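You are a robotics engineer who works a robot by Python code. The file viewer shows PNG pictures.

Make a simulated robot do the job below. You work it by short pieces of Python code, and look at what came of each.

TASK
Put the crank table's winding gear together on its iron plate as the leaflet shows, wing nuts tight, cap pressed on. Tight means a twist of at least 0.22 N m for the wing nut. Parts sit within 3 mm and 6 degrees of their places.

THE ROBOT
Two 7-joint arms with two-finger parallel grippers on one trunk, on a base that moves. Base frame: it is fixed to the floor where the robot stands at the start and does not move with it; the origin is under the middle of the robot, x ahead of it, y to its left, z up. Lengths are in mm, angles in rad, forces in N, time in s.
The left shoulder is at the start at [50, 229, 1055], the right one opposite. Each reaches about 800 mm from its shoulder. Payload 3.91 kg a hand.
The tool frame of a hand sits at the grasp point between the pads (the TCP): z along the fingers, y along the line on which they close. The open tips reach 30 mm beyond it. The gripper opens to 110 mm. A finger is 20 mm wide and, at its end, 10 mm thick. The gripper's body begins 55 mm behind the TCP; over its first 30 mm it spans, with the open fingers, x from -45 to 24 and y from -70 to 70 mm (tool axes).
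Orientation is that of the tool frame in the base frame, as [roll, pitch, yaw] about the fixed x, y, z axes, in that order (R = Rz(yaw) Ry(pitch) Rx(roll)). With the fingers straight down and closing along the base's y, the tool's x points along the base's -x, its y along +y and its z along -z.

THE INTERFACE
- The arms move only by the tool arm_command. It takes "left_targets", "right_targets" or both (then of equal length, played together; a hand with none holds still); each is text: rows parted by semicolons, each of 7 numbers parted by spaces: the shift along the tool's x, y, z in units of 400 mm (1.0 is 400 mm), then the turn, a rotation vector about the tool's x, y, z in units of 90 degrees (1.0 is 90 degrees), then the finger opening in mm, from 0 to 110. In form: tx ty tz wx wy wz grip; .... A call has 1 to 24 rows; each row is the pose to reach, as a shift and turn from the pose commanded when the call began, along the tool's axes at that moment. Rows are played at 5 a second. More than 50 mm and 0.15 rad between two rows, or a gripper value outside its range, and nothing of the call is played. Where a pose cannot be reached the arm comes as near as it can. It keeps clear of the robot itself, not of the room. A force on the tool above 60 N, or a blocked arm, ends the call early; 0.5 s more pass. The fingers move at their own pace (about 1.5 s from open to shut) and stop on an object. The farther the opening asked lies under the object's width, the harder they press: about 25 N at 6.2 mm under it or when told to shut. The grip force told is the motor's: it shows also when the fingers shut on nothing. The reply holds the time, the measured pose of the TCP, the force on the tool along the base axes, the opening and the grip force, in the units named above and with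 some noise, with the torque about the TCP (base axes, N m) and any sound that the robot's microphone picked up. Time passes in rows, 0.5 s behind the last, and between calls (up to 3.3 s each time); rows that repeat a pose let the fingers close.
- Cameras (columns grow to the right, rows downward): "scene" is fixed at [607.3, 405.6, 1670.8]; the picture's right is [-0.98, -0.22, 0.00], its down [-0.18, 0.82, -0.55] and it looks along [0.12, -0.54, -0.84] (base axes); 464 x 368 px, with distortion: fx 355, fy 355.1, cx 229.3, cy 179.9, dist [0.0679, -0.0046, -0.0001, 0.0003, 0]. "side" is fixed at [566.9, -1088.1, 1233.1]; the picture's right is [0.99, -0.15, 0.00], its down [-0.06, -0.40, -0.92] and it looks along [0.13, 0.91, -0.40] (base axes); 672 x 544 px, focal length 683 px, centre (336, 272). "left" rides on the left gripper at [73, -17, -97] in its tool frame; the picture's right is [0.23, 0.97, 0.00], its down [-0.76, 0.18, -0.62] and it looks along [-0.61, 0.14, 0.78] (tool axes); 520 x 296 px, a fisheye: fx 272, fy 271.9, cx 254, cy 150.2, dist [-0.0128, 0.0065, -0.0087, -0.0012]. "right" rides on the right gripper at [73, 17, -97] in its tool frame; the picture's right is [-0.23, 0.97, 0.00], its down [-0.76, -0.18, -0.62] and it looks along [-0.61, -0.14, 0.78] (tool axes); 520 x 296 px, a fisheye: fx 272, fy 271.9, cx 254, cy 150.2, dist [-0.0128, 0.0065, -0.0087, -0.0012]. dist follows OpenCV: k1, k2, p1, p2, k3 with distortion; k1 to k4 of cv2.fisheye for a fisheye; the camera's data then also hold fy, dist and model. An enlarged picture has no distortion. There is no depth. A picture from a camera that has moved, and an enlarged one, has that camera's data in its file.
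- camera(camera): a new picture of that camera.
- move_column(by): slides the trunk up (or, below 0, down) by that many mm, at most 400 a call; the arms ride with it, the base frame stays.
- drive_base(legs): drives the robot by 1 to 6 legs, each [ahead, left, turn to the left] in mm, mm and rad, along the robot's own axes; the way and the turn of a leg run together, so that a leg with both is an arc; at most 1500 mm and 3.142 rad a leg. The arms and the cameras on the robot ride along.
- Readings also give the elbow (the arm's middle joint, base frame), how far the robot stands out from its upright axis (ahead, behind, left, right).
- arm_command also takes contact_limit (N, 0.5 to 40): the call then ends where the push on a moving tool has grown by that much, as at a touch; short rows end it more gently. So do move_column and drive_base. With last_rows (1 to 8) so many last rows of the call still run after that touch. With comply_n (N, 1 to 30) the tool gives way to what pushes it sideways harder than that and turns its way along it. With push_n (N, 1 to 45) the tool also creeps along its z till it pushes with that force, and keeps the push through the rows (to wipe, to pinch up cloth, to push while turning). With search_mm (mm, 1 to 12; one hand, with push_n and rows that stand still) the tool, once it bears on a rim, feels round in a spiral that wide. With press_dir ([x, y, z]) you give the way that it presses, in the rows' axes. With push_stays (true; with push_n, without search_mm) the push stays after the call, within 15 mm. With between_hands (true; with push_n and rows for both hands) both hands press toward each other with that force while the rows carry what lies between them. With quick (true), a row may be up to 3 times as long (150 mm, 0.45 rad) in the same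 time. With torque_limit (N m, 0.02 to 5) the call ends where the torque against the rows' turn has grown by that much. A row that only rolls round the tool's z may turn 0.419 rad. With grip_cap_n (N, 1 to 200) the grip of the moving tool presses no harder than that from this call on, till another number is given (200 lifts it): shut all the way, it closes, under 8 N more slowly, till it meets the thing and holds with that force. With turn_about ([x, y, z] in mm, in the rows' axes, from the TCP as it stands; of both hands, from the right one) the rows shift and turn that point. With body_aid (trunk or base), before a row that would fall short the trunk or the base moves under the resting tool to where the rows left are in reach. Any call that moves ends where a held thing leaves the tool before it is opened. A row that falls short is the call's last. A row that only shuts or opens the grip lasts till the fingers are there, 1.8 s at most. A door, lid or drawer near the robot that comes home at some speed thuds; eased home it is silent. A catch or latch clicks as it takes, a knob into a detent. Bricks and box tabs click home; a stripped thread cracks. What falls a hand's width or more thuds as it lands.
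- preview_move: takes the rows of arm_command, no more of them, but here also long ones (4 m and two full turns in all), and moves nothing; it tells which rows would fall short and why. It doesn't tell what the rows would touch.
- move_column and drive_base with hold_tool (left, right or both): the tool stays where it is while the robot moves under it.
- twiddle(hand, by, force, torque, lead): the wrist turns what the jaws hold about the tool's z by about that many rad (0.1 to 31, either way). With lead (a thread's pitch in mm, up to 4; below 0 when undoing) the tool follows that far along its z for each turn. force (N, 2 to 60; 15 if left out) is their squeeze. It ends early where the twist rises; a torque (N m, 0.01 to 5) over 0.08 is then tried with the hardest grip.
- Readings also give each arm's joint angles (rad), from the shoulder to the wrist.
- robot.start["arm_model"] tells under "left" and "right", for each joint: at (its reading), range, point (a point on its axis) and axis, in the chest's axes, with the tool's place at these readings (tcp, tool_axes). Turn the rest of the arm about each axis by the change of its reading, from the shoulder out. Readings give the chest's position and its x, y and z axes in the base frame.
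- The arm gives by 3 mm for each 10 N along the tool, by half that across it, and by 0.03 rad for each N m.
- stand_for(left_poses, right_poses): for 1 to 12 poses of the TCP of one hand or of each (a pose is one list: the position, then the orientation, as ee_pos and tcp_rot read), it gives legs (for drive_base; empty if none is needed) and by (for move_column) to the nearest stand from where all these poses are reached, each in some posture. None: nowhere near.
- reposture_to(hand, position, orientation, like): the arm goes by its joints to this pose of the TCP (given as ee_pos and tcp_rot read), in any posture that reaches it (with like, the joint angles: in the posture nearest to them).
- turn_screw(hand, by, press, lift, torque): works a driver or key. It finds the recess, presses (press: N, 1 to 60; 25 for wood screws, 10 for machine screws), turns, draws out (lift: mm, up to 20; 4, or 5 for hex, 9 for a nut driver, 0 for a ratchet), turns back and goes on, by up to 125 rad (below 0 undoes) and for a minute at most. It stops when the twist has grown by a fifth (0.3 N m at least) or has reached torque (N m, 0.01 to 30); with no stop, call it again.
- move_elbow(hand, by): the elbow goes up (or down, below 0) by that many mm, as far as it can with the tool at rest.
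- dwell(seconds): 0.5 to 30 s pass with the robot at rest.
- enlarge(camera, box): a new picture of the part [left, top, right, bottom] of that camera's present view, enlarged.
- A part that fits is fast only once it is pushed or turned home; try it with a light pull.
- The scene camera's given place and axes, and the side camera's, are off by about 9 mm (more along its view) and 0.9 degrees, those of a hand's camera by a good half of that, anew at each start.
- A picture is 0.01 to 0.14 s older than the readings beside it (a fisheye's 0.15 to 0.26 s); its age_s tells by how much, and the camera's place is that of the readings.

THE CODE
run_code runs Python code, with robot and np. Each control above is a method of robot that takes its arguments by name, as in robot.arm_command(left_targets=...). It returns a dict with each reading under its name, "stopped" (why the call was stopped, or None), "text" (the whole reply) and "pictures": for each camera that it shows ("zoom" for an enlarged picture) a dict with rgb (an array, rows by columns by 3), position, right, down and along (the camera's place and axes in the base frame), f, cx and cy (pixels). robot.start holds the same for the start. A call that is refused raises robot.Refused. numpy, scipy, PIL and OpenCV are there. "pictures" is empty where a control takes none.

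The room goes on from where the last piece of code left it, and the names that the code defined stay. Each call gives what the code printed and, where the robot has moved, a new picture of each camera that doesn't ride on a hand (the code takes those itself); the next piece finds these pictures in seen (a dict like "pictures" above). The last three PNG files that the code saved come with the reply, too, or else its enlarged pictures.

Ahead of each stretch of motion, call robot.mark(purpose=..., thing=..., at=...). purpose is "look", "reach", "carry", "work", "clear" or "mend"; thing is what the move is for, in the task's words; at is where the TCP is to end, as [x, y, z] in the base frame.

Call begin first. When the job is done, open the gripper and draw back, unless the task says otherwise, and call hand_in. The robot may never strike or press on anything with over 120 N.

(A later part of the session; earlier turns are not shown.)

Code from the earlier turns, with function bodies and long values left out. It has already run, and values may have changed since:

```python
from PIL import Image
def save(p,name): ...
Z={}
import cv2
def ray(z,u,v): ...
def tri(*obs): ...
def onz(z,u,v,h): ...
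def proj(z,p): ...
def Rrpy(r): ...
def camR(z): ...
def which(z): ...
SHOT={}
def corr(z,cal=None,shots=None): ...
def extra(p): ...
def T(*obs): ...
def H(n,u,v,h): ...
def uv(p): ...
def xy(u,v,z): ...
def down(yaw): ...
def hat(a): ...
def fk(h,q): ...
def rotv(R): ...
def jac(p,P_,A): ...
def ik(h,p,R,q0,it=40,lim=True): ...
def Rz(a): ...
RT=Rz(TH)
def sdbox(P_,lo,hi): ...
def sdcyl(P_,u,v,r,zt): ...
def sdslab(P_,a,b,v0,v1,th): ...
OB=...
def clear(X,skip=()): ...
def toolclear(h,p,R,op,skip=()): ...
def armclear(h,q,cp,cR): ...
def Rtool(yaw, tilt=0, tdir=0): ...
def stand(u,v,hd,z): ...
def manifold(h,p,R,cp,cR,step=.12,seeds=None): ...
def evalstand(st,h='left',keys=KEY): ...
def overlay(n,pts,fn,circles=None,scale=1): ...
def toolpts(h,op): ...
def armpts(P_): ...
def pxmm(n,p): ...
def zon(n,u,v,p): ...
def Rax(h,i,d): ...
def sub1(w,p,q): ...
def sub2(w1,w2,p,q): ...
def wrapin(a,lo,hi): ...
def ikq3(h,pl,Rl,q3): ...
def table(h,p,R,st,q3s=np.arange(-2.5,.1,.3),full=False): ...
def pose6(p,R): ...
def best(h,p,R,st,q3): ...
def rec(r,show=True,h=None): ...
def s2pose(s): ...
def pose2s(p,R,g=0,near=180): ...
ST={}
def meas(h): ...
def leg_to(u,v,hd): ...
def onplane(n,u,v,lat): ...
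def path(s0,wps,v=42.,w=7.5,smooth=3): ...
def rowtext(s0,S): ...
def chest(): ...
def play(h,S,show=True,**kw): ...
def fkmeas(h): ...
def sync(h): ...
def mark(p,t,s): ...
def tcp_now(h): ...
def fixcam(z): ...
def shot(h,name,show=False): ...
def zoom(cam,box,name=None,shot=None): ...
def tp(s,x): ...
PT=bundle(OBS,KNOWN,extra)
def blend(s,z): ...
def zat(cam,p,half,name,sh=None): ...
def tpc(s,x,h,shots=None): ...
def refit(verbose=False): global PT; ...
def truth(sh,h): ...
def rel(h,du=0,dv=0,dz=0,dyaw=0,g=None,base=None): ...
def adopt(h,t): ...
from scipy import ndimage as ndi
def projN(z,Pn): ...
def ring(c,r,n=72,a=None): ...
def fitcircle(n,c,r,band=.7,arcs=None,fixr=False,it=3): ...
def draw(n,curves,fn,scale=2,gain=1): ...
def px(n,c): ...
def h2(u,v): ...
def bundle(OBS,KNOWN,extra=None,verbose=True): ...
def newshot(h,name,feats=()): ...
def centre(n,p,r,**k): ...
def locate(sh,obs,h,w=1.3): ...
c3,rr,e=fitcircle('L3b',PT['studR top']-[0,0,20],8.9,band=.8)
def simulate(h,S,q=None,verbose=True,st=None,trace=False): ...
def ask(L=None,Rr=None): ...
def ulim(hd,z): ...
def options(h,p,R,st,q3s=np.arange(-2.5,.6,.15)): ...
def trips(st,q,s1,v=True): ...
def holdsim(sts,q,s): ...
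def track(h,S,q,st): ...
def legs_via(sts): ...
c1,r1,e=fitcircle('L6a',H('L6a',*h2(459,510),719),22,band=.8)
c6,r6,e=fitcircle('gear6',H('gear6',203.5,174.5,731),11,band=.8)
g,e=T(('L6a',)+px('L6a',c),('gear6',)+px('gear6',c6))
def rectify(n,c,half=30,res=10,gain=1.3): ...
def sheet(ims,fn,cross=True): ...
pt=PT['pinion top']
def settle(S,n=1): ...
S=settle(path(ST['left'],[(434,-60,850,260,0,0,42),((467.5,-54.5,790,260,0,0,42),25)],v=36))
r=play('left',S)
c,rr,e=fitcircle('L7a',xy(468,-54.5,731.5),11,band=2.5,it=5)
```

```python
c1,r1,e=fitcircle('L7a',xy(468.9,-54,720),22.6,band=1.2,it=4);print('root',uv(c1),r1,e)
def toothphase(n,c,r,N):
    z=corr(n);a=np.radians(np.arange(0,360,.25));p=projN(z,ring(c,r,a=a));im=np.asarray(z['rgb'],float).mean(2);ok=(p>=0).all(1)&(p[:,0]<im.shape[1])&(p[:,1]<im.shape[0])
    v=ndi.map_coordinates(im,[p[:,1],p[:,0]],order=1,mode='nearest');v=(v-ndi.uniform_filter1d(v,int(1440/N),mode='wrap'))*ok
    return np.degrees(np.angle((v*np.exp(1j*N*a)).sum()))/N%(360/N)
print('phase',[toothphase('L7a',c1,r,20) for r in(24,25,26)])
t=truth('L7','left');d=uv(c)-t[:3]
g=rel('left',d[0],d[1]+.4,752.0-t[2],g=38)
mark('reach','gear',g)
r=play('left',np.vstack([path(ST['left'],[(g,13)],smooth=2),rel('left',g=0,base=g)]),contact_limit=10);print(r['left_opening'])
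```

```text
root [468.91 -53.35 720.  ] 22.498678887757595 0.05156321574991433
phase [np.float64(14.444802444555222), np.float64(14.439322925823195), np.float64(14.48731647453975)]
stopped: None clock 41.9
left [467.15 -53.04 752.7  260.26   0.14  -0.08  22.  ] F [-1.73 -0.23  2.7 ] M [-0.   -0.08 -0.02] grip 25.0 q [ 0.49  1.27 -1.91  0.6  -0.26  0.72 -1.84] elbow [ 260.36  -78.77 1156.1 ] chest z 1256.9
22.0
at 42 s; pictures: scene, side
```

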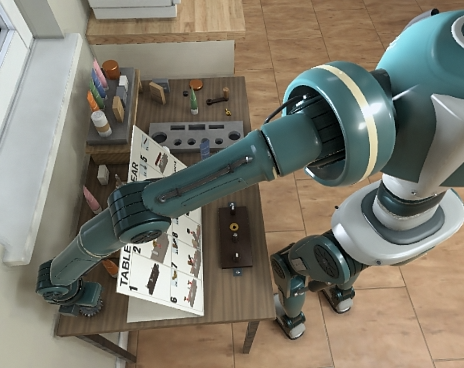

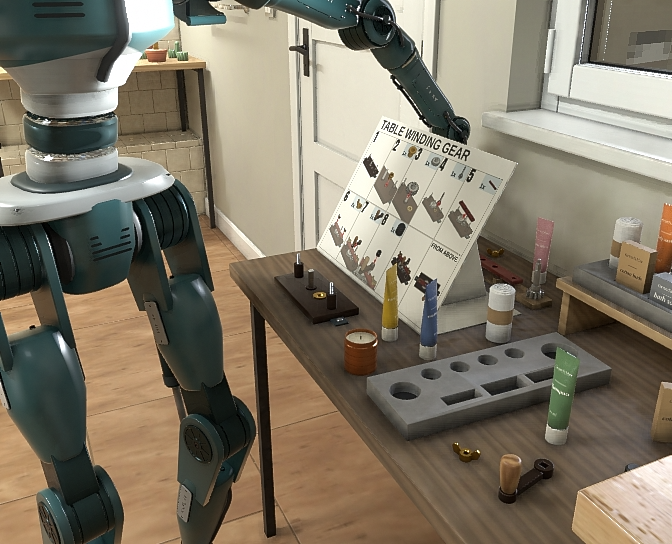

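```python
shot('left','L8');zat('left',xy(468,-54,725),60,'L8a','L8');t=truth('L8','left')
c,rr,e=fitcircle('L8a',xy(t[0],t[1],731),11,band=2,it=5,arcs=[(210,310),(40,130)],fixr=True);c1,r1,e1=fitcircle('L8a',c-[0,0,12],22.5,band=1.5,it=5,arcs=[(200,320),(50,120)]);print(t,uv(c),rr,e,uv(c1),r1,e1,toothphase('L8a',c1,25,20))
draw('L8a',[ring(c,rr),ring(c1,r1)],'a.png',scale=1.5)
LOAD={'left':np.zeros((0,4)),'right':np.zeros((0,4))}
def toolclear(h,p,R,op,skip=()):
    X=np.vstack([toolpts(h,max(op,10)),LOAD[h]]);X[:,:3]=X[:,:3]@R.T+p;return clear(X,skip)
LOAD['left']=np.array([(22*np.cos(a),22*np.sin(a),37,6) for a in np.linspace(0,6.28,16)])
pin=uv(PT['pin top'])
S=settle(path(ST['left'],[(rel('left',dz=40),18),(436,-62,850,260,0,0,0),(428,-88,1048,255,0,0,0),(285,-230,1048,222,0,0,0),(150,-235,890,195,0,0,0),(pin[0],pin[1],835,183.3,0,0,0),((pin[0],pin[1],809,183.3,0,0,0),15)]))
q=simulate('left',S)
```

```text
cam-derived minus reading [0.16 0.29 0.07]
[467.46 -52.56 753.08 260.28   0.14  -0.08   0.  ] [467.14 -52.9  731.  ] 11 0.10007803336254491 [467.11 -51.68 719.  ] 23.09764447731258 0.0645576394201208 14.59719534989743
rows 26 arm (14, 'sill', 0) tool (21, 'sill', 4) unreached [] 
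  q end [ 0.43  1.41 -1.64  2.28 -2.67  0.92 -0.62] 
  min [ 0.43  1.28 -1.97  0.63 -2.67  0.65 -1.83] max [ 0.88  2.13 -1.17  2.38 -0.27  1.16 -0.62]
at 42 s; pictures: a.png
```

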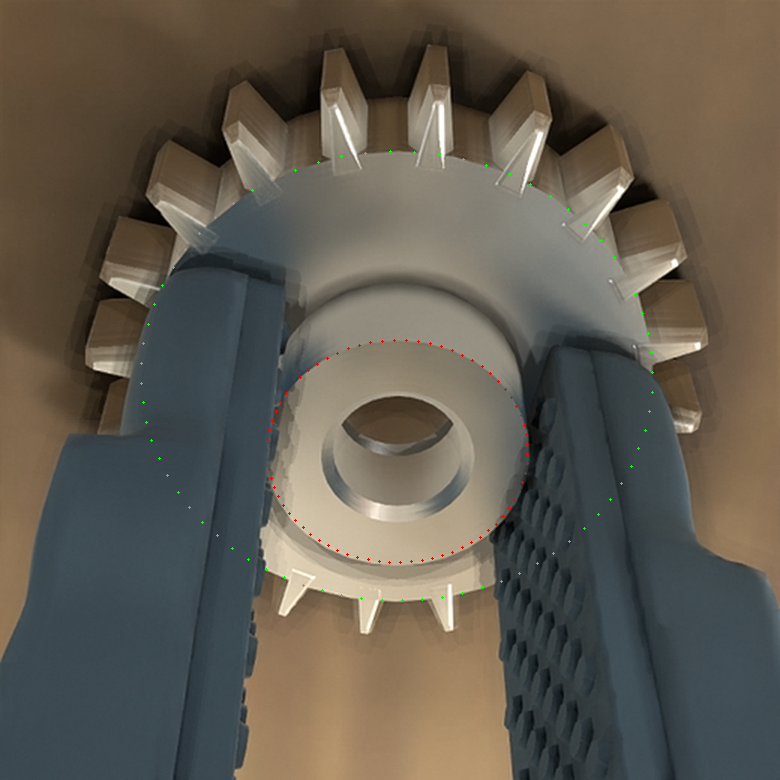

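```python
S=settle(path(ST['left'],[(rel('left',dz=40),20),(436,-62,850,260,0,0,0),(428,-88,1048,255,0,0,0),(285,-230,1048,222,0,0,0),(150,-235,890,195,0,0,0),(pin[0],pin[1],835,183.3,0,0,0),((pin[0],pin[1],809,183.3,0,0,0),16)],v=47,w=8.2))
q=simulate('left',S)
mark('carry','gear',(pin[0],pin[1],769))
r=play('left',S);print(r['left_opening'])
```

```text
rows 23 arm (14, 'sill', 0) tool (18, 'sill', 3) unreached [] 
  q end [ 0.45  1.41 -1.66  2.28 -2.67  0.92 -0.62] 
  min [ 0.45  1.29 -1.97  0.63 -2.67  0.66 -1.83] max [ 0.9   2.12 -1.18  2.38 -0.28  1.17 -0.62]
stopped: stopped in row 9 (left hand): the held thing left the tool; the commanded pose is now the measured one clock 44.0
left [434.09 -75.09 957.6  257.4   -0.17  -0.08   0.  ] F [-0.63  0.7  -0.4 ] M [-0.05 -0.01  0.02] grip 18.9 q [ 0.85  1.97 -1.6   1.48 -1.18  0.93 -1.24] elbow [ 215.4    37.81 1323.1 ] chest z 1253.9
STOP: stopped in row 9 (left hand): the held thing left the tool; the commanded pose is now the measured one
0.0
at 44 s; pictures: scene, side
```

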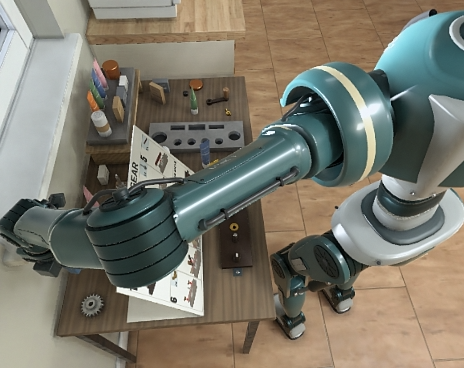

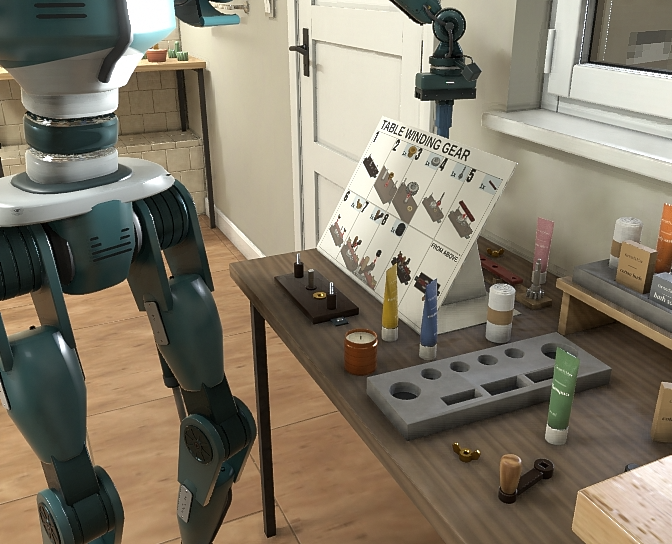

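```python
print(r['text'][-700:])
shot('left','L9',True);zat('left',xy(467,-54,725),43,'L9a','L9');zoom('scene',[72,288,112,322],'gear7')
c,rr,e=fitcircle('L9a',xy(467,-54,731),11,band=3,it=6);print(uv(c),rr,e)
c1,r1,e=fitcircle('L9a',c-[0,0,10],22.6,band=1.2,it=4);print(uv(c1),r1,e,toothphase('L9a',c1,25,20))
c7,r7,e=fitcircle('gear7',c6,11,band=3,it=6);print(uv(c7),uv(c6),r7,e)
draw('L9a',[ring(c,rr)],'a.png',scale=1.5);sheet([Z['gear6']['rgb'],Z['gear7']['rgb']],'b.png',False)
```

```text
195.2]
right_tcp_rot: [-3.14, 0.0, 2.246]
right_force: [-0.1, -0.5, -0.3]
right_moment: [0.0, 0.0, 0.02]
right_opening: 110.1
right_grasp_force: 0.1
right_joint angles: [1.442, 1.168, -0.963, 2.046, -1.381, 2.026, -2.236]
right_elbow: [61.5, -527.8, 1249.7]
left joints allow a turn about the tool's z of: [1.745, -5.585]
trunk travel left (down, up): [-479.0, 24.0]
robot x, y, heading: [341.5, -67.4, -0.893]
stands out: [416.0, 295.0, 742.0, 577.0]
chest position: [341.0, -62.8, 1253.9]
chest axes: [[0.6253, -0.7804, -0.0001], [0.7804, 0.6253, -0.0006], [0.0005, 0.0003, 1.0]]
stops so far: 2
stopped in row 9 (left hand): the held thing left the tool; the commanded pose is now the measured one
cam-derived minus reading [-0.97  0.37  1.91]
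[468.51 -54.23 731.  ] 10.89677287884948 0.0384802319587538
[468.54 -54.25 721.  ] 22.305390253723093 0.06632524806721043 17.00339897425457
[463.51 -55.45 731.  ] [466.11 -55.75 731.  ] 10.949815397030182 0.04937325625573198
at 44 s; pictures: L9.png, a.png, b.png
```

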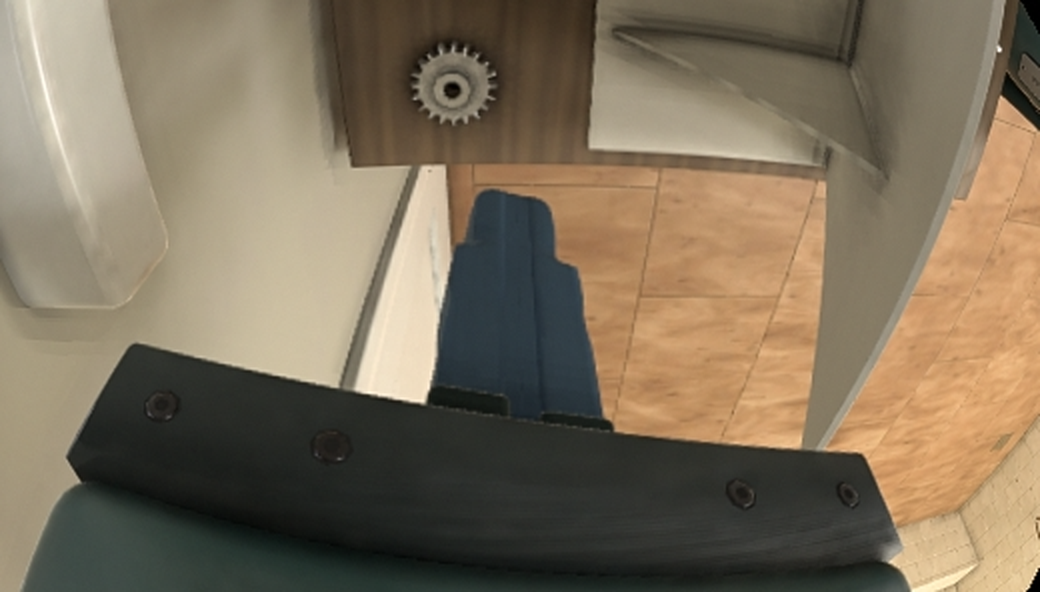

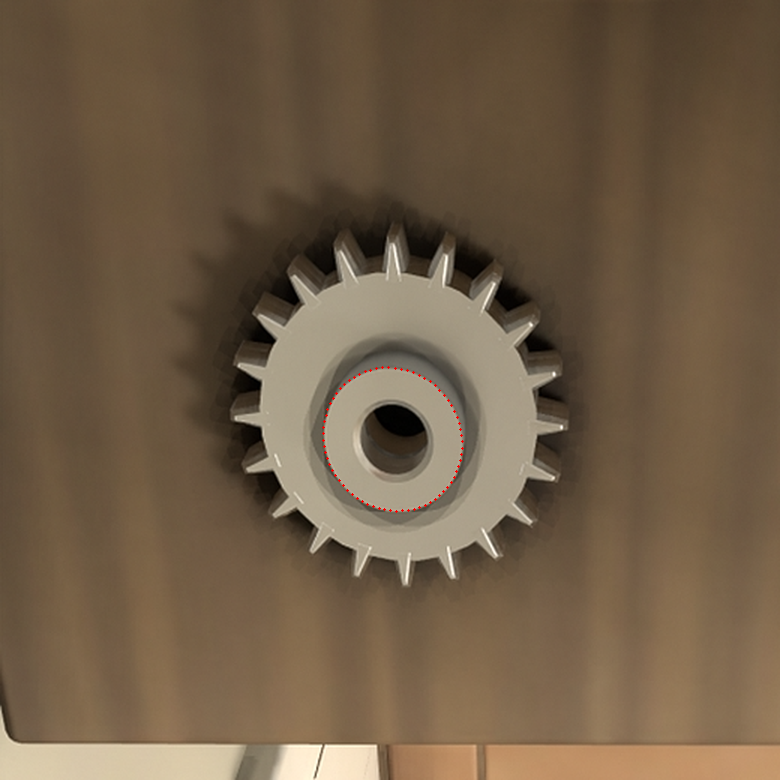

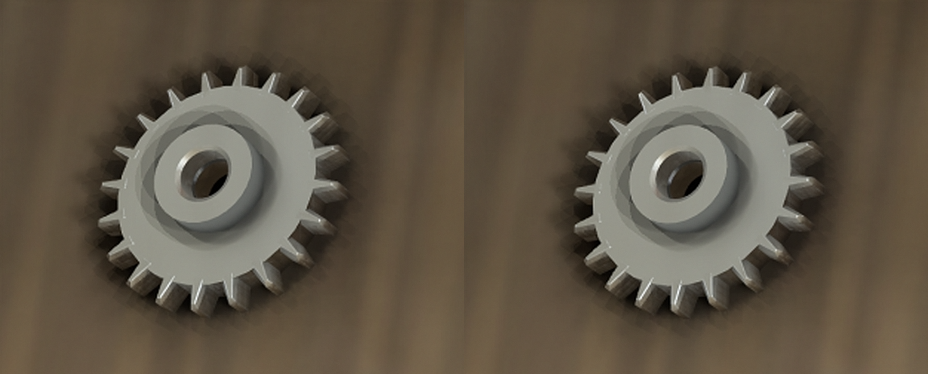

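```python
LOAD['left']=np.zeros((0,4));sync('left');ST['left'][6]=0
mark('mend','gear',(466,-54,752))
S=settle(path(ST['left'],[(436,-60,850,260,0,0,36),((465.5,-54.2,778,260,0,0,38),25)],v=36));simulate('left',S)
r=play('left',S)
shot('left','L10');zat('left',xy(466,-54,725),60,'L10a','L10');t=truth('L10','left')
def gearfit(n,c0,arcs=None,band=2.5):
    c1,r1,e=fitcircle(n,c0,22.5,band=band,it=6,arcs=arcs);z=corr(n);o=z['position'];c1=o+(c1-o)*22.5/r1
    c1,r1,e=fitcircle(n,c1,22.5,band=.5,it=2,arcs=arcs);c1=o+(c1-o)*22.5/r1;return c1,e
c,rr,e=fitcircle('L10a',xy(466.5,-54,731),11,band=2.5,it=6);o=corr('L10a')['position'];c=o+(c-o)*11/rr
c1,e=gearfit('L10a',c-[0,0,10],band=1);print(t,uv(c),uv(c1),e,toothphase('L10a',c1,25,20))
draw('L10a',[ring(c,11),ring(c1,22.5)],'a.png',scale=1.5)
```

```text
rows 10 arm (16, 'sill', 8) tool (22, 'sill', 4) unreached [] 
  q end [ 0.74  1.4  -2.11  0.82 -0.34  0.65 -1.77] 
  min [ 0.74  1.4  -2.11  0.82 -1.17  0.63 -1.77] max [ 0.88  1.96 -1.62  1.47 -0.34  0.91 -1.24]
stopped: None clock 46.4
left [465.12 -56.09 778.6  259.98  -0.05   0.24  37.3 ] F [-1.06  0.31  0.6 ] M [-0.   -0.04  0.03] grip 0.0 q [ 0.69  1.38 -2.08  0.79 -0.31  0.66 -1.8 ] elbow [ 264.98  -72.92 1194.3 ] chest z 1258.1
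cam-derived minus reading [-2.62  1.44  0.67]
[464.99 -55.01 778.56 260.02  -0.05   0.22  38.  ] [465.05 -54.07 731.25] [465.09 -54.13 721.38] 0.05929389879016767 17.166718543566617
at 46 s; pictures: scene, side, a.png
```

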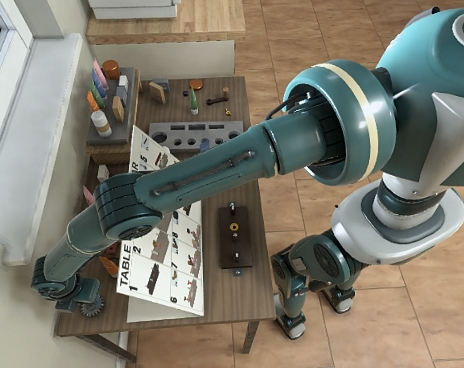

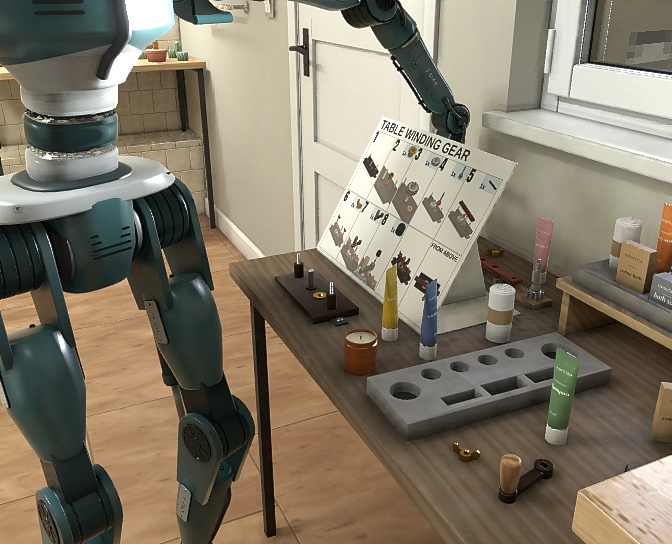

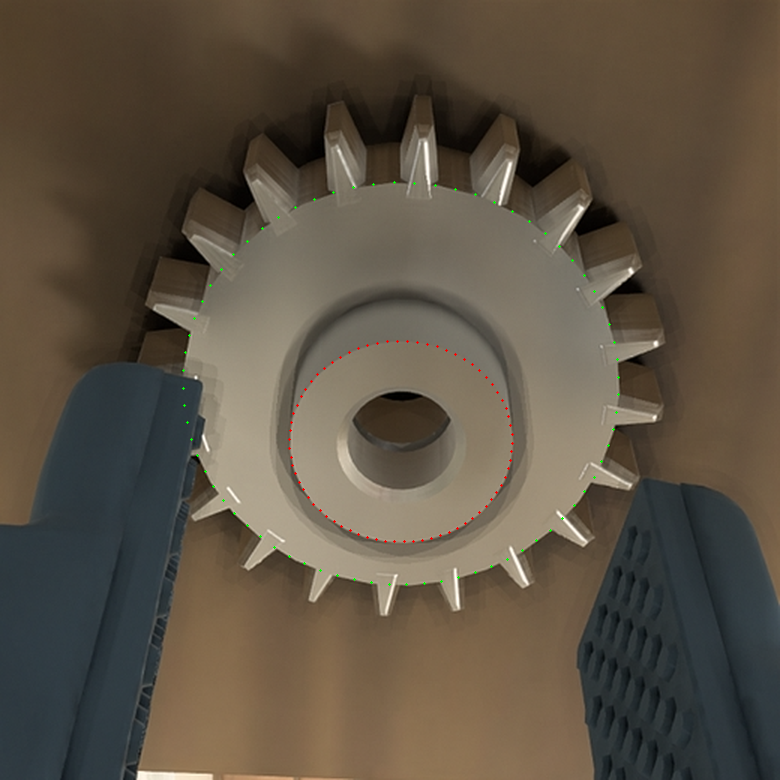

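```python
d=uv(c1)-t[:3]
g=rel('left',d[0],d[1],d[2]+31.2,g=34)
r=play('left',np.vstack([settle(path(ST['left'],[(g,11)],smooth=2)),rel('left',g=12,base=g),rel('left',g=12,base=g),rel('left',g=12,base=g)]));print(r['left_opening'])
shot('left','L11');zat('left',xy(466,-54,725),60,'L11a','L11');t=truth('L11','left')
c1,e=gearfit('L11a',xy(t[0],t[1],t[2]-31),arcs=[(200,320),(50,120)],band=2);print('in hand',uv(c1)-t[:3],e)
a=rel('left',dz=10)
r=play('left',settle(path(ST['left'],[(a,3.4)],smooth=1),3));print(r['left_opening'],[l for l in r['text'].splitlines() if 'mean' in l or 'sound' in l or 'heard' in l])
shot('left','L12');zat('left',xy(466,-54,735),60,'L12a','L12');t=truth('L12','left')
c1,e=gearfit('L12a',xy(t[0],t[1],t[2]-31),arcs=[(200,320),(50,120)],band=2);print('in hand',uv(c1)-t[:3],e)
sheet([Z['L11a']['rgb'],Z['L12a']['rgb']],'a.png',False)
```

```text
stopped: None clock 48.7
left [465.31 -53.65 753.5  260.09   0.09   0.33  21.5 ] F [ 0.63 -0.7   0.7 ] M [ 0.05 -0.01 -0.03] grip 24.7 q [ 0.56  1.28 -2.03  0.64 -0.17  0.69 -1.87] elbow [ 263.64  -79.3  1164.4 ] chest z 1258.2
21.5
cam-derived minus reading [-1.91  0.97  1.97]
in hand [ -0.04  -0.33 -32.34] 0.06164084841956888
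stopped: None clock 50.0
left [463.72 -55.16 762.3  260.09   0.09   0.33  21.5 ] F [-0.39 -0.62 -1.7 ] M [-0.02  0.02 -0.01] grip 24.4 q [ 0.61  1.32 -2.04  0.71 -0.23  0.67 -1.84] elbow [ 264.68  -76.79 1175.4 ] chest z 1258.1
21.5 ['left_mean force: [-0.08, 0.17, -1.58]', 'right_mean force: [0.04, -0.34, 0.11]']
cam-derived minus reading [-1.76  2.11  2.57]
in hand [  0.02  -0.29 -32.53] 0.05526394138596122
at 50 s; pictures: scene, side, a.png
```

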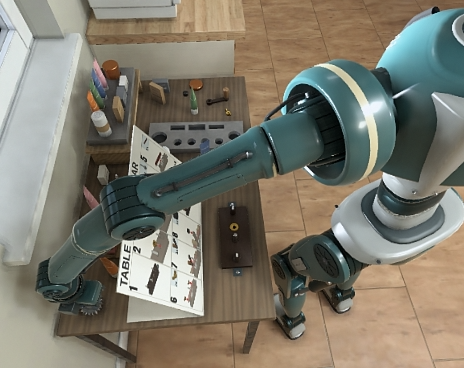

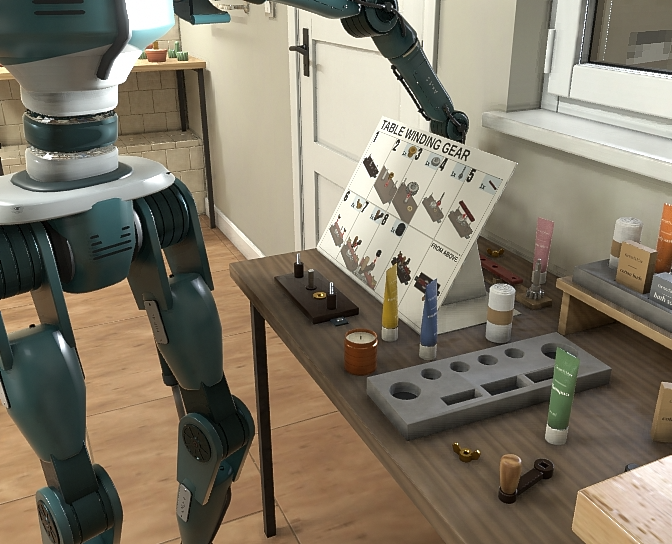

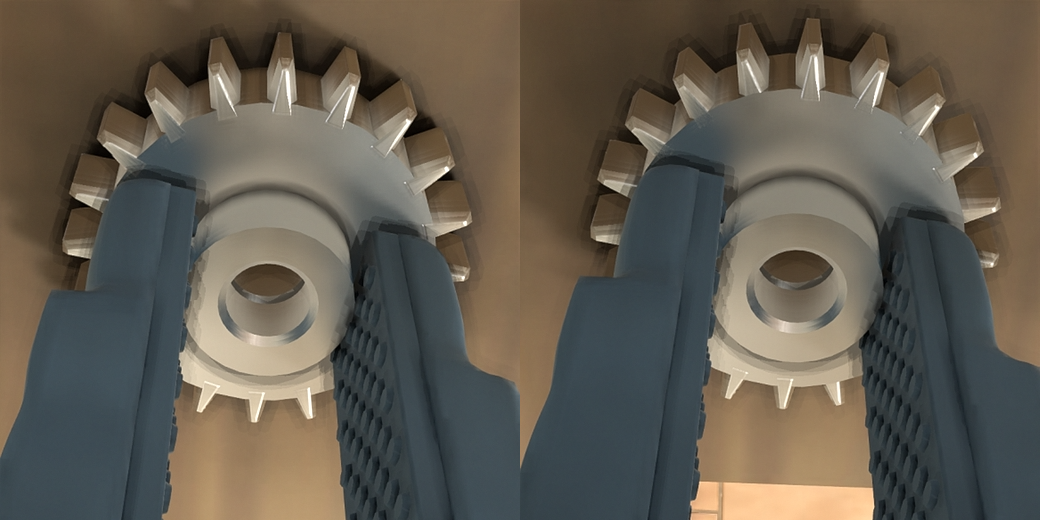

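```python
LOAD['left']=np.array([(22*np.cos(a),22*np.sin(a),37,6) for a in np.linspace(0,6.28,16)])
mark('carry','gear',(pin[0],pin[1],769))
S=path(ST['left'],[(rel('left',dz=30),14),((438,-62,850,260,0,0,12),20)],smooth=4);simulate('left',S)
r=play('left',S);print(r['left_opening'])
shot('left','L13');t=truth('L13','left');zat('left',xy(t[0],t[1],t[2]-30),60,'L13a','L13')
c1,e=gearfit('L13a',xy(t[0],t[1],t[2]-32.5),arcs=[(200,320),(50,120)],band=2);print('in hand',uv(c1)-t[:3],e,t,toothphase('L13a',c1,25,20))
draw('L13a',[ring(c1,22.5)],'a.png',scale=1)
```

```text
rows 9 arm (16, 'sill', 0) tool (20, 'sill', 5) unreached [] 
  q end [ 0.94  1.72 -1.98  1.24 -0.96  0.67 -1.37] 
  min [ 0.61  1.33 -2.09  0.72 -0.96  0.63 -1.84] max [ 0.94  1.72 -1.98  1.24 -0.24  0.67 -1.37]
stopped: None clock 52.2
left [436.66 -60.84 848.3  259.98  -0.05   0.24  21.5 ] F [ 0.19 -0.78 -1.8 ] M [-0.02 -0.    0.03] grip 24.3 q [ 0.88  1.71 -1.94  1.24 -0.93  0.66 -1.38] elbow [ 251.07   -5.36 1268.6 ] chest z 1258.1
21.5
cam-derived minus reading [0.12 0.37 2.9 ]
in hand [  0.03  -0.41 -32.08] 0.07407567392832186 [436.96 -60.98 849.48 259.99  -0.03   0.14  12.  ] 16.973652630603368
at 52 s; pictures: scene, side, a.png
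```

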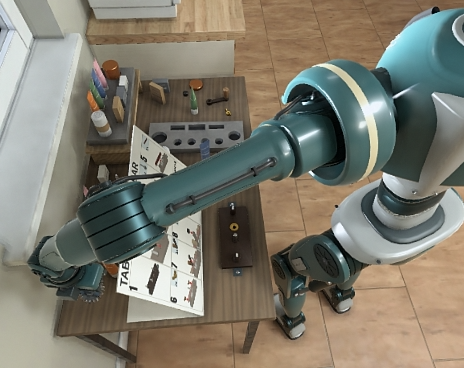

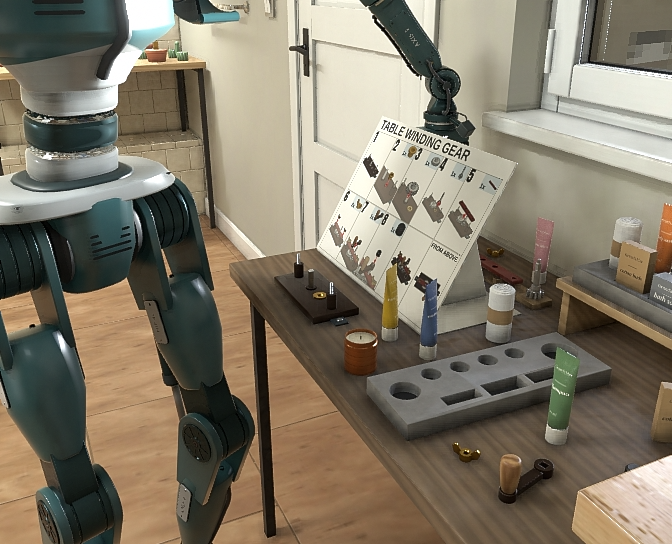

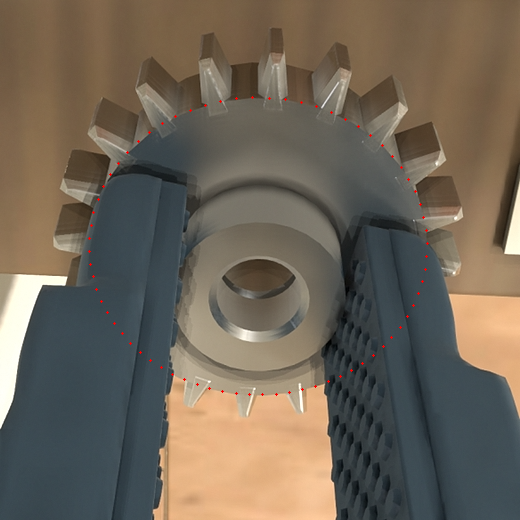

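```python
S=settle(path(ST['left'],[(428,-88,1050,250,0,0,12),(285,-230,1050,218,0,0,12),(150,-235,890,190,0,0,12),(pin[0],pin[1],835,180.5,0,0,12),((pin[0],pin[1],808,180.5,0,0,12),15)],v=38,smooth=4))
q=simulate('left',S)
r=play('left',S);print(r['left_opening'])
shot('left','L14',True);zat('side',xy(89,-207,760),24,'S14');save(Z['S14'],'b.png')
```

```text
rows 25 arm (62, 'sill', 0) tool (24, 'sill', 0) unreached [] 
  q end [ 0.44  1.4  -1.65  2.28 -2.69  0.93 -0.66] 
  min [ 0.44  1.4  -1.91  1.26 -2.69  0.68 -1.36] max [ 0.89  2.13 -1.19  2.39 -0.96  1.16 -0.66]
stopped: None clock 57.7
left [  88.25 -208.08  808.3   180.68    0.17    0.21   21.5 ] F [ 0.5   0.27 -2.2 ] M [ 0.02 -0.04  0.  ] grip 24.6 q [ 0.45  1.4  -1.66  2.28 -2.69  0.92 -0.65] elbow [ 261.59  -61.63 1193.5 ] chest z 1258.5
21.5
cam-derived minus reading [-0.19  0.61  0.27]
at 58 s; pictures: scene, side, L14.png, b.png
```

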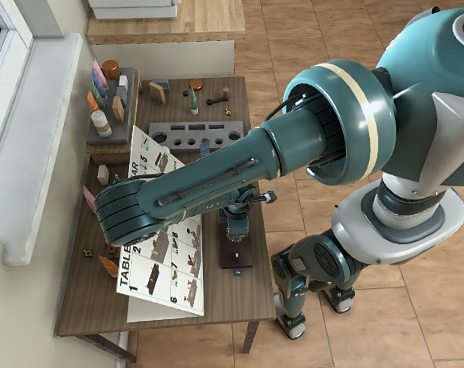

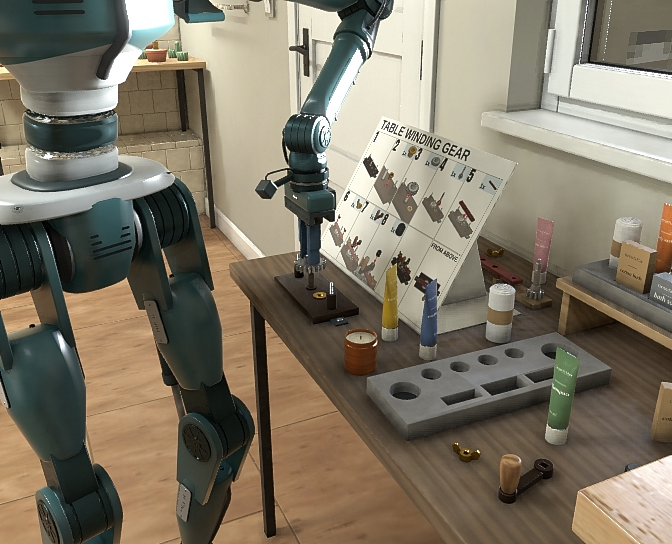

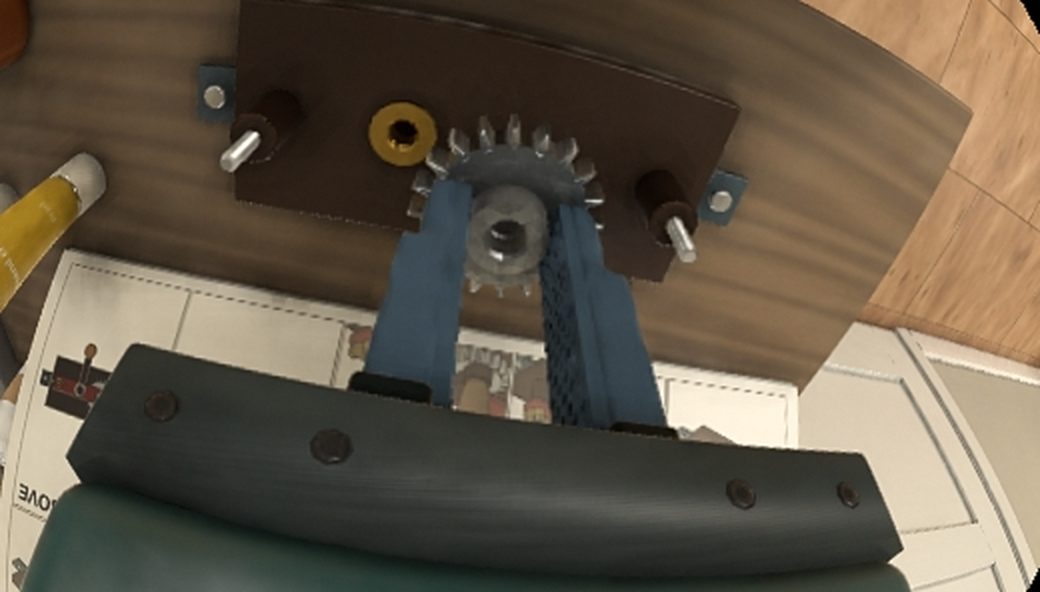

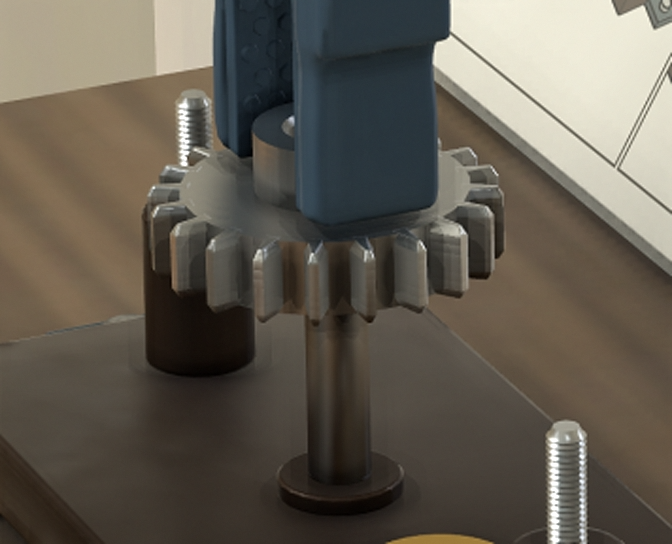

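```python
FE={}
FE['bush']=(PT['hole']+[0,0,3],12.0)
FE['pillarR']=(c3.copy(),8.95)
cl,rl,e=fitcircle('L3c',PT['studL top']-[0,0,20],8.95,band=.6);print(uv(cl),rl,e);FE['pillarL']=(cl,rl)
for k,n in(('lugR','L3b'),('lugL','L3c')):
    c,rr,e=fitcircle(n,PT[k],4.6,band=.6);print(k,uv(c),uv(PT[k]),rr,e);FE[k]=(c,rr)
def autoloc(h,sh,keys,first=2.5,fn='loc.png'):
    obs=[];ims=[]
    for i,k in enumerate(keys):
        c0,r0=FE[k];n=sh+'_'+k;zat(h,c0,43,n,sh)
        c,rr,e=fitcircle(n,c0,r0,band=first if i==0 else .9,it=6 if i==0 else 4,fixr=(i>0))
        if i==0:
            o=corr(n)['position'];c2=o+(c-o)*r0/rr;SHOT[sh]=SHOT.get(sh,np.zeros(6))+np.r_[c0-c2,0,0,0];c=c0
        obs.append((n,)+px(n,c)+(c0,))
    t=locate(sh,obs,h,w=.8)
    for k in keys:
        n=sh+'_'+k;draw(n,[ring(*FE[k])],'/tmp/x.png',scale=1,gain=1.3);im=np.array(Image.open('/tmp/x.png'));u,v=np.clip(np.array(px(n,FE[k][0])).astype(int),130,390);ims.append(im[v-130:v+130,u-130:u+130])
    sheet(ims,fn,False);return t
t=autoloc('left','L14',['bush','pillarR','pillarL','lugR','lugL']);print(t)
zat('left',xy(t[0],t[1],t[2]-30),60,'L14a','L14')
c1,e=gearfit('L14a',xy(t[0],t[1],t[2]-32.3),arcs=[(120,240),(-30,40)],band=1.5);print('gear',uv(c1),uv(c1)-t[:3],e,toothphase('L14a',c1,25,20),'pin - gear',pin-uv(c1))
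ch,rh,e=fitcircle('L14a',c1+[0,0,10],11,band=.6,arcs=[(130,230),(-40,50)]);print(uv(ch),rh)
draw('S14',[ring(c1,27.5),ring(c1-[0,0,11],27.5),ring(PT['pin top']-[0,0,31.3],5)],'b.png',scale=1.5)
```

```text
[  88.86 -149.37  748.66] 8.736977610838968 0.11082170663616128
lugR [  90.46 -325.03  715.58] [  90.6  -325.29  715.58] 4.725273790586272 0.0521286919334914
lugL [  88.81 -117.32  715.49] [  88.76 -117.25  715.49] 4.717011828325006 0.07621215402193199
locate [-0.7  -0.22 -0.77] [-0.39  0.66 -0.41] res px [ 1.   0.6 -0.7 -0.1 -0.4  0.1  0.1 -0.4  0.  -0.5]
[  88.02 -207.81  807.26  180.68    0.11    0.16   12.  ]
gear [  87.74 -207.96  775.03] [ -0.28  -0.15 -32.23] 0.07448169846423117 9.500822578011569 pin - gear [  1.97   1.31 -17.66]
[  87.68 -207.91  785.03] 11.007545020177073
at 58 s; pictures: x.png, loc.png, b.png
```

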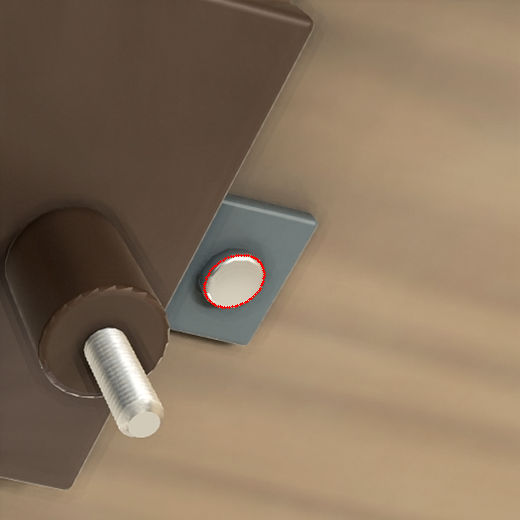

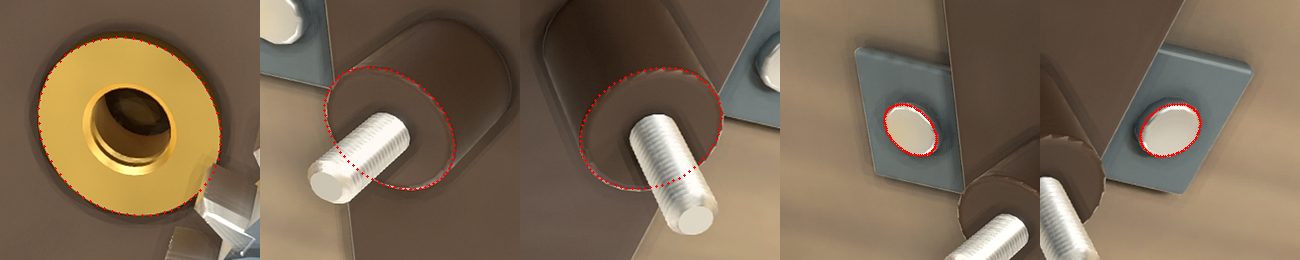

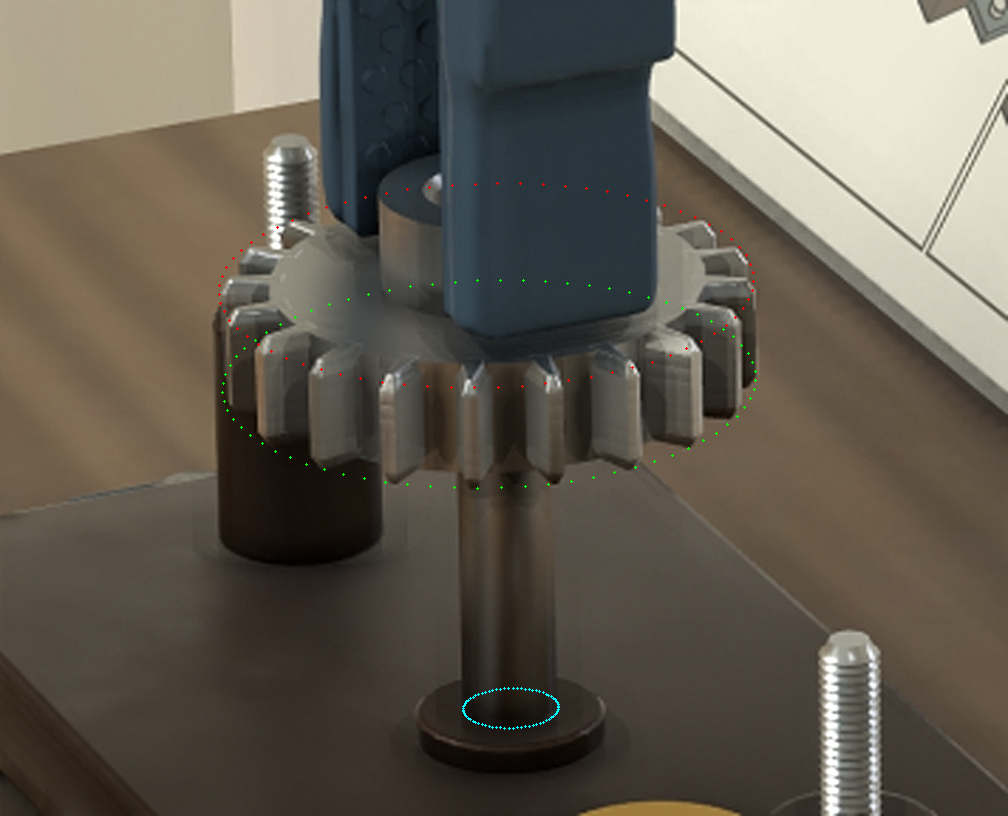

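```python
def autoloc(h,sh,keys,first=2.5,fn='loc.png'):
    obs=[];ims=[]
    for i,k in enumerate(keys):
        c0,r0=FE[k][:2];arcs=FE[k][2] if len(FE[k])>2 else None;n=sh+'_'+k;zat(h,c0,43,n,sh)
        c,rr,e=fitcircle(n,c0,r0,band=first if i==0 else .9,it=6 if i==0 else 4,fixr=(i>0 or r0<8),arcs=arcs)
        if i==0:
            o=corr(n)['position'];c2=o+(c-o)*r0/rr;SHOT[sh]=SHOT.get(sh,np.zeros(6))+np.r_[c0-c2,0,0,0];c=c0
        obs.append((n,)+px(n,c)+(c0,))
    t=locate(sh,obs,h,w=.8)
    for k in keys:
        n=sh+'_'+k;im=(255*(np.asarray(Z[n]['rgb'])/255.)**(1/1.3)).astype('uint8')
        for u,v in projN(corr(n),ring(*FE[k][:2],n=36)): cv2.circle(im,(int(round(u)),int(round(v))),1,(255,0,0),-1)
        u,v=np.clip(np.array(px(n,FE[k][0])).astype(int),130,390);ims.append(im[v-130:v+130,u-130:u+130])
    sheet(ims,fn,False);return t
d=pin-uv(c1)
a=rel('left',d[0]-.1,d[1],-3);b_=rel('left',d[0]-.1,d[1],-38)
S=np.vstack([a,a,path(a,[(b_,4.5)],smooth=1),b_])
r=play('left',S,contact_limit=8);print(r['left_opening'],fkmeas('left'))
```

```text
stopped: None clock 60.2
left [  91.79 -207.03  771.7   180.68    0.17    0.21   21.5 ] F [ 0.33 -0.3  -2.1 ] M [-0.07  0.   -0.03] grip 24.0 q [ 0.41  1.31 -1.67  2.15 -2.73  0.87 -0.63] elbow [ 260.01  -68.15 1168.  ] chest z 1258.5
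21.5 [  90.64 -206.18  770.29  180.67    0.15    0.11   21.5 ]
at 60 s; pictures: scene, side
```

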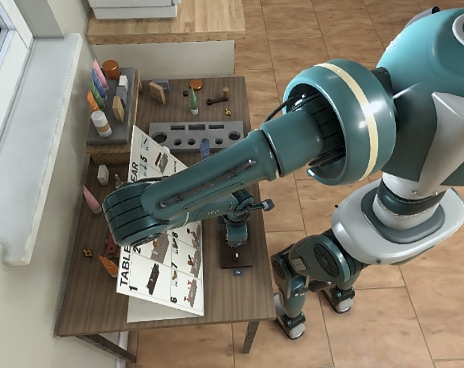

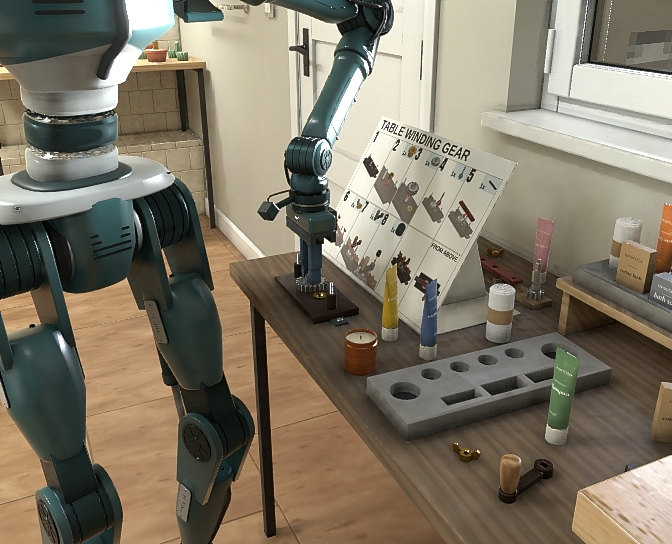

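```python
a=rel('left',dz=-1.2);b_=rel('left',dz=-2.2)
r=play('left',np.vstack([a,b_,b_]),contact_limit=5)
LOAD['left']=np.zeros((0,4));mark('clear','gear',rel('left',dz=50))
r=play('left',np.vstack([rel('left',g=32)]))
pp=uv(PT['pinion top'])
S=settle(path(ST['left'],[(rel('left',dz=45),24),(160,-280,895,190,0,0,30),(275,-375,1035,203,0,0,30),(436,-403,1035,205,0,0,30),(436,-403,890,205,0,0,30),((pp[0],pp[1],836,205,0,0,30),20)],v=45));q=simulate('left',S)
```

```text
stopped: stopped in row 3 (left hand): the force on the tool changed by as much as was asked; the commanded pose now lies on the row's line, as far along as the tool got clock 61.3
left [  91.88 -207.06  771.7   180.68    0.06    0.09   21.5 ] F [-0.4  -1.03 -2.1 ] M [0. 0. 0.] grip 24.7 q [ 0.41  1.31 -1.67  2.15 -2.73  0.87 -0.63] elbow [ 258.    -71.83 1170.1 ] chest z 1258.5
STOP: stopped in row 3 (left hand): the force on the tool changed by as much as was asked; the commanded pose now lies on the row's line, as far along as the tool got
stopped: None clock 61.8
left [  91.88 -207.06  771.7   180.68    0.06    0.09   32.4 ] F [-0.22 -0.04  0.6 ] M [-0.01  0.04  0.  ] grip 0.0 q [ 0.41  1.31 -1.67  2.15 -2.73  0.87 -0.63] elbow [ 258.    -71.83 1170.1 ] chest z 1258.5
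rows 22 arm (55, 'leaf', 20) tool (17, 'leaf', 18) unreached [] 
  q end [ 0.86  1.01 -1.18  0.88 -1.71  1.17 -1.7 ] 
  min [ 0.42  1.01 -1.67  0.88 -2.72  0.88 -1.7 ] max [ 1.12  1.58 -1.09  2.33 -1.65  1.58 -0.64]
at 62 s; pictures: scene, side
```

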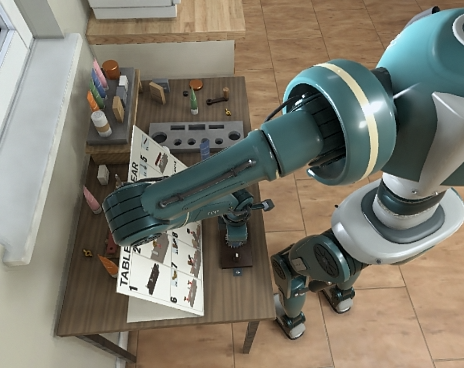

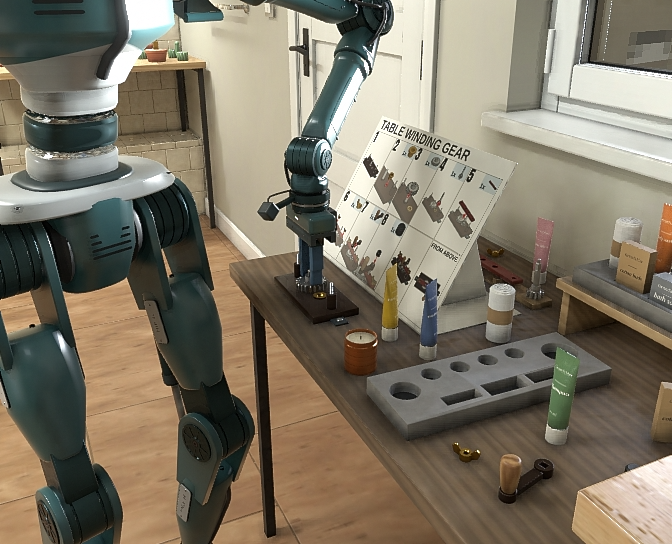

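```python
sync('left');ST['left'][6]=32
S=settle(path(ST['left'],[(rel('left',dz=45),24),(160,-280,895,190,0,0,30),(275,-375,1035,203,0,0,30),(444,-403,1035,205,0,0,30),(444,-403,865,205,0,0,30),((pp[0],pp[1],832,205,0,0,30),24)],v=45));q=simulate('left',S)
simulate('left',path(S[-1],[(pp[0],pp[1],779,205,0,0,30)],v=15),q)
mark('reach','pinion',(pp[0],pp[1],779))
r=play('left',S)
shot('left','L15',True);zat('left',xy(pp[0],pp[1],760),45,'L15a','L15');zat('side',xy(pp[0],pp[1],785),28,'S15');t=truth('L15','left');print(t)
draw('L15a',[ring(PT['pinion top'],2.5,24),ring(PT['pinion top']-[0,0,48],7.5,36)],'a.png',gain=1.4)
draw('S15',[[tp('L15',[x,y,30]) for x in(-10,10) for y in(-25,-15.5,15.5,25)]],'b.png',scale=1.3)
```

```text
rows 22 arm (52, 'leaf', 20) tool (23, 'leaf', 18) unreached [] 
  q end [ 0.85  1.   -1.17  0.87 -1.71  1.16 -1.71] 
  min [ 0.42  1.   -1.67  0.87 -2.72  0.88 -1.73] max [ 1.13  1.58 -1.09  2.32 -1.65  1.58 -0.64]
rows 6 arm (12, 'leaf', 5) tool (25, 'leaf', 0) unreached [] 
  q end [ 0.82  0.85 -1.17  0.61 -1.69  1.07 -1.84] 
  min [ 0.82  0.85 -1.17  0.61 -1.71  1.07 -1.84] max [ 0.85  0.99 -1.17  0.86 -1.69  1.16 -1.71]
stopped: None clock 66.5
left [ 424.5  -402.72  831.4   204.69    0.22   -0.06   30.4 ] F [-0.15 -0.16  0.  ] M [-0.04  0.01  0.01] grip 0.1 q [ 0.82  0.98 -1.12  0.85 -1.74  1.17 -1.72] elbow [ 256.86 -186.15 1138.8 ] chest z 1263.4
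cam-derived minus reading [-0.38  1.07  1.17]
[ 424.57 -402.03  832.12  204.71    0.16   -0.09   30.  ]
at 67 s; pictures: scene, side, L15.png, a.png, b.png
```

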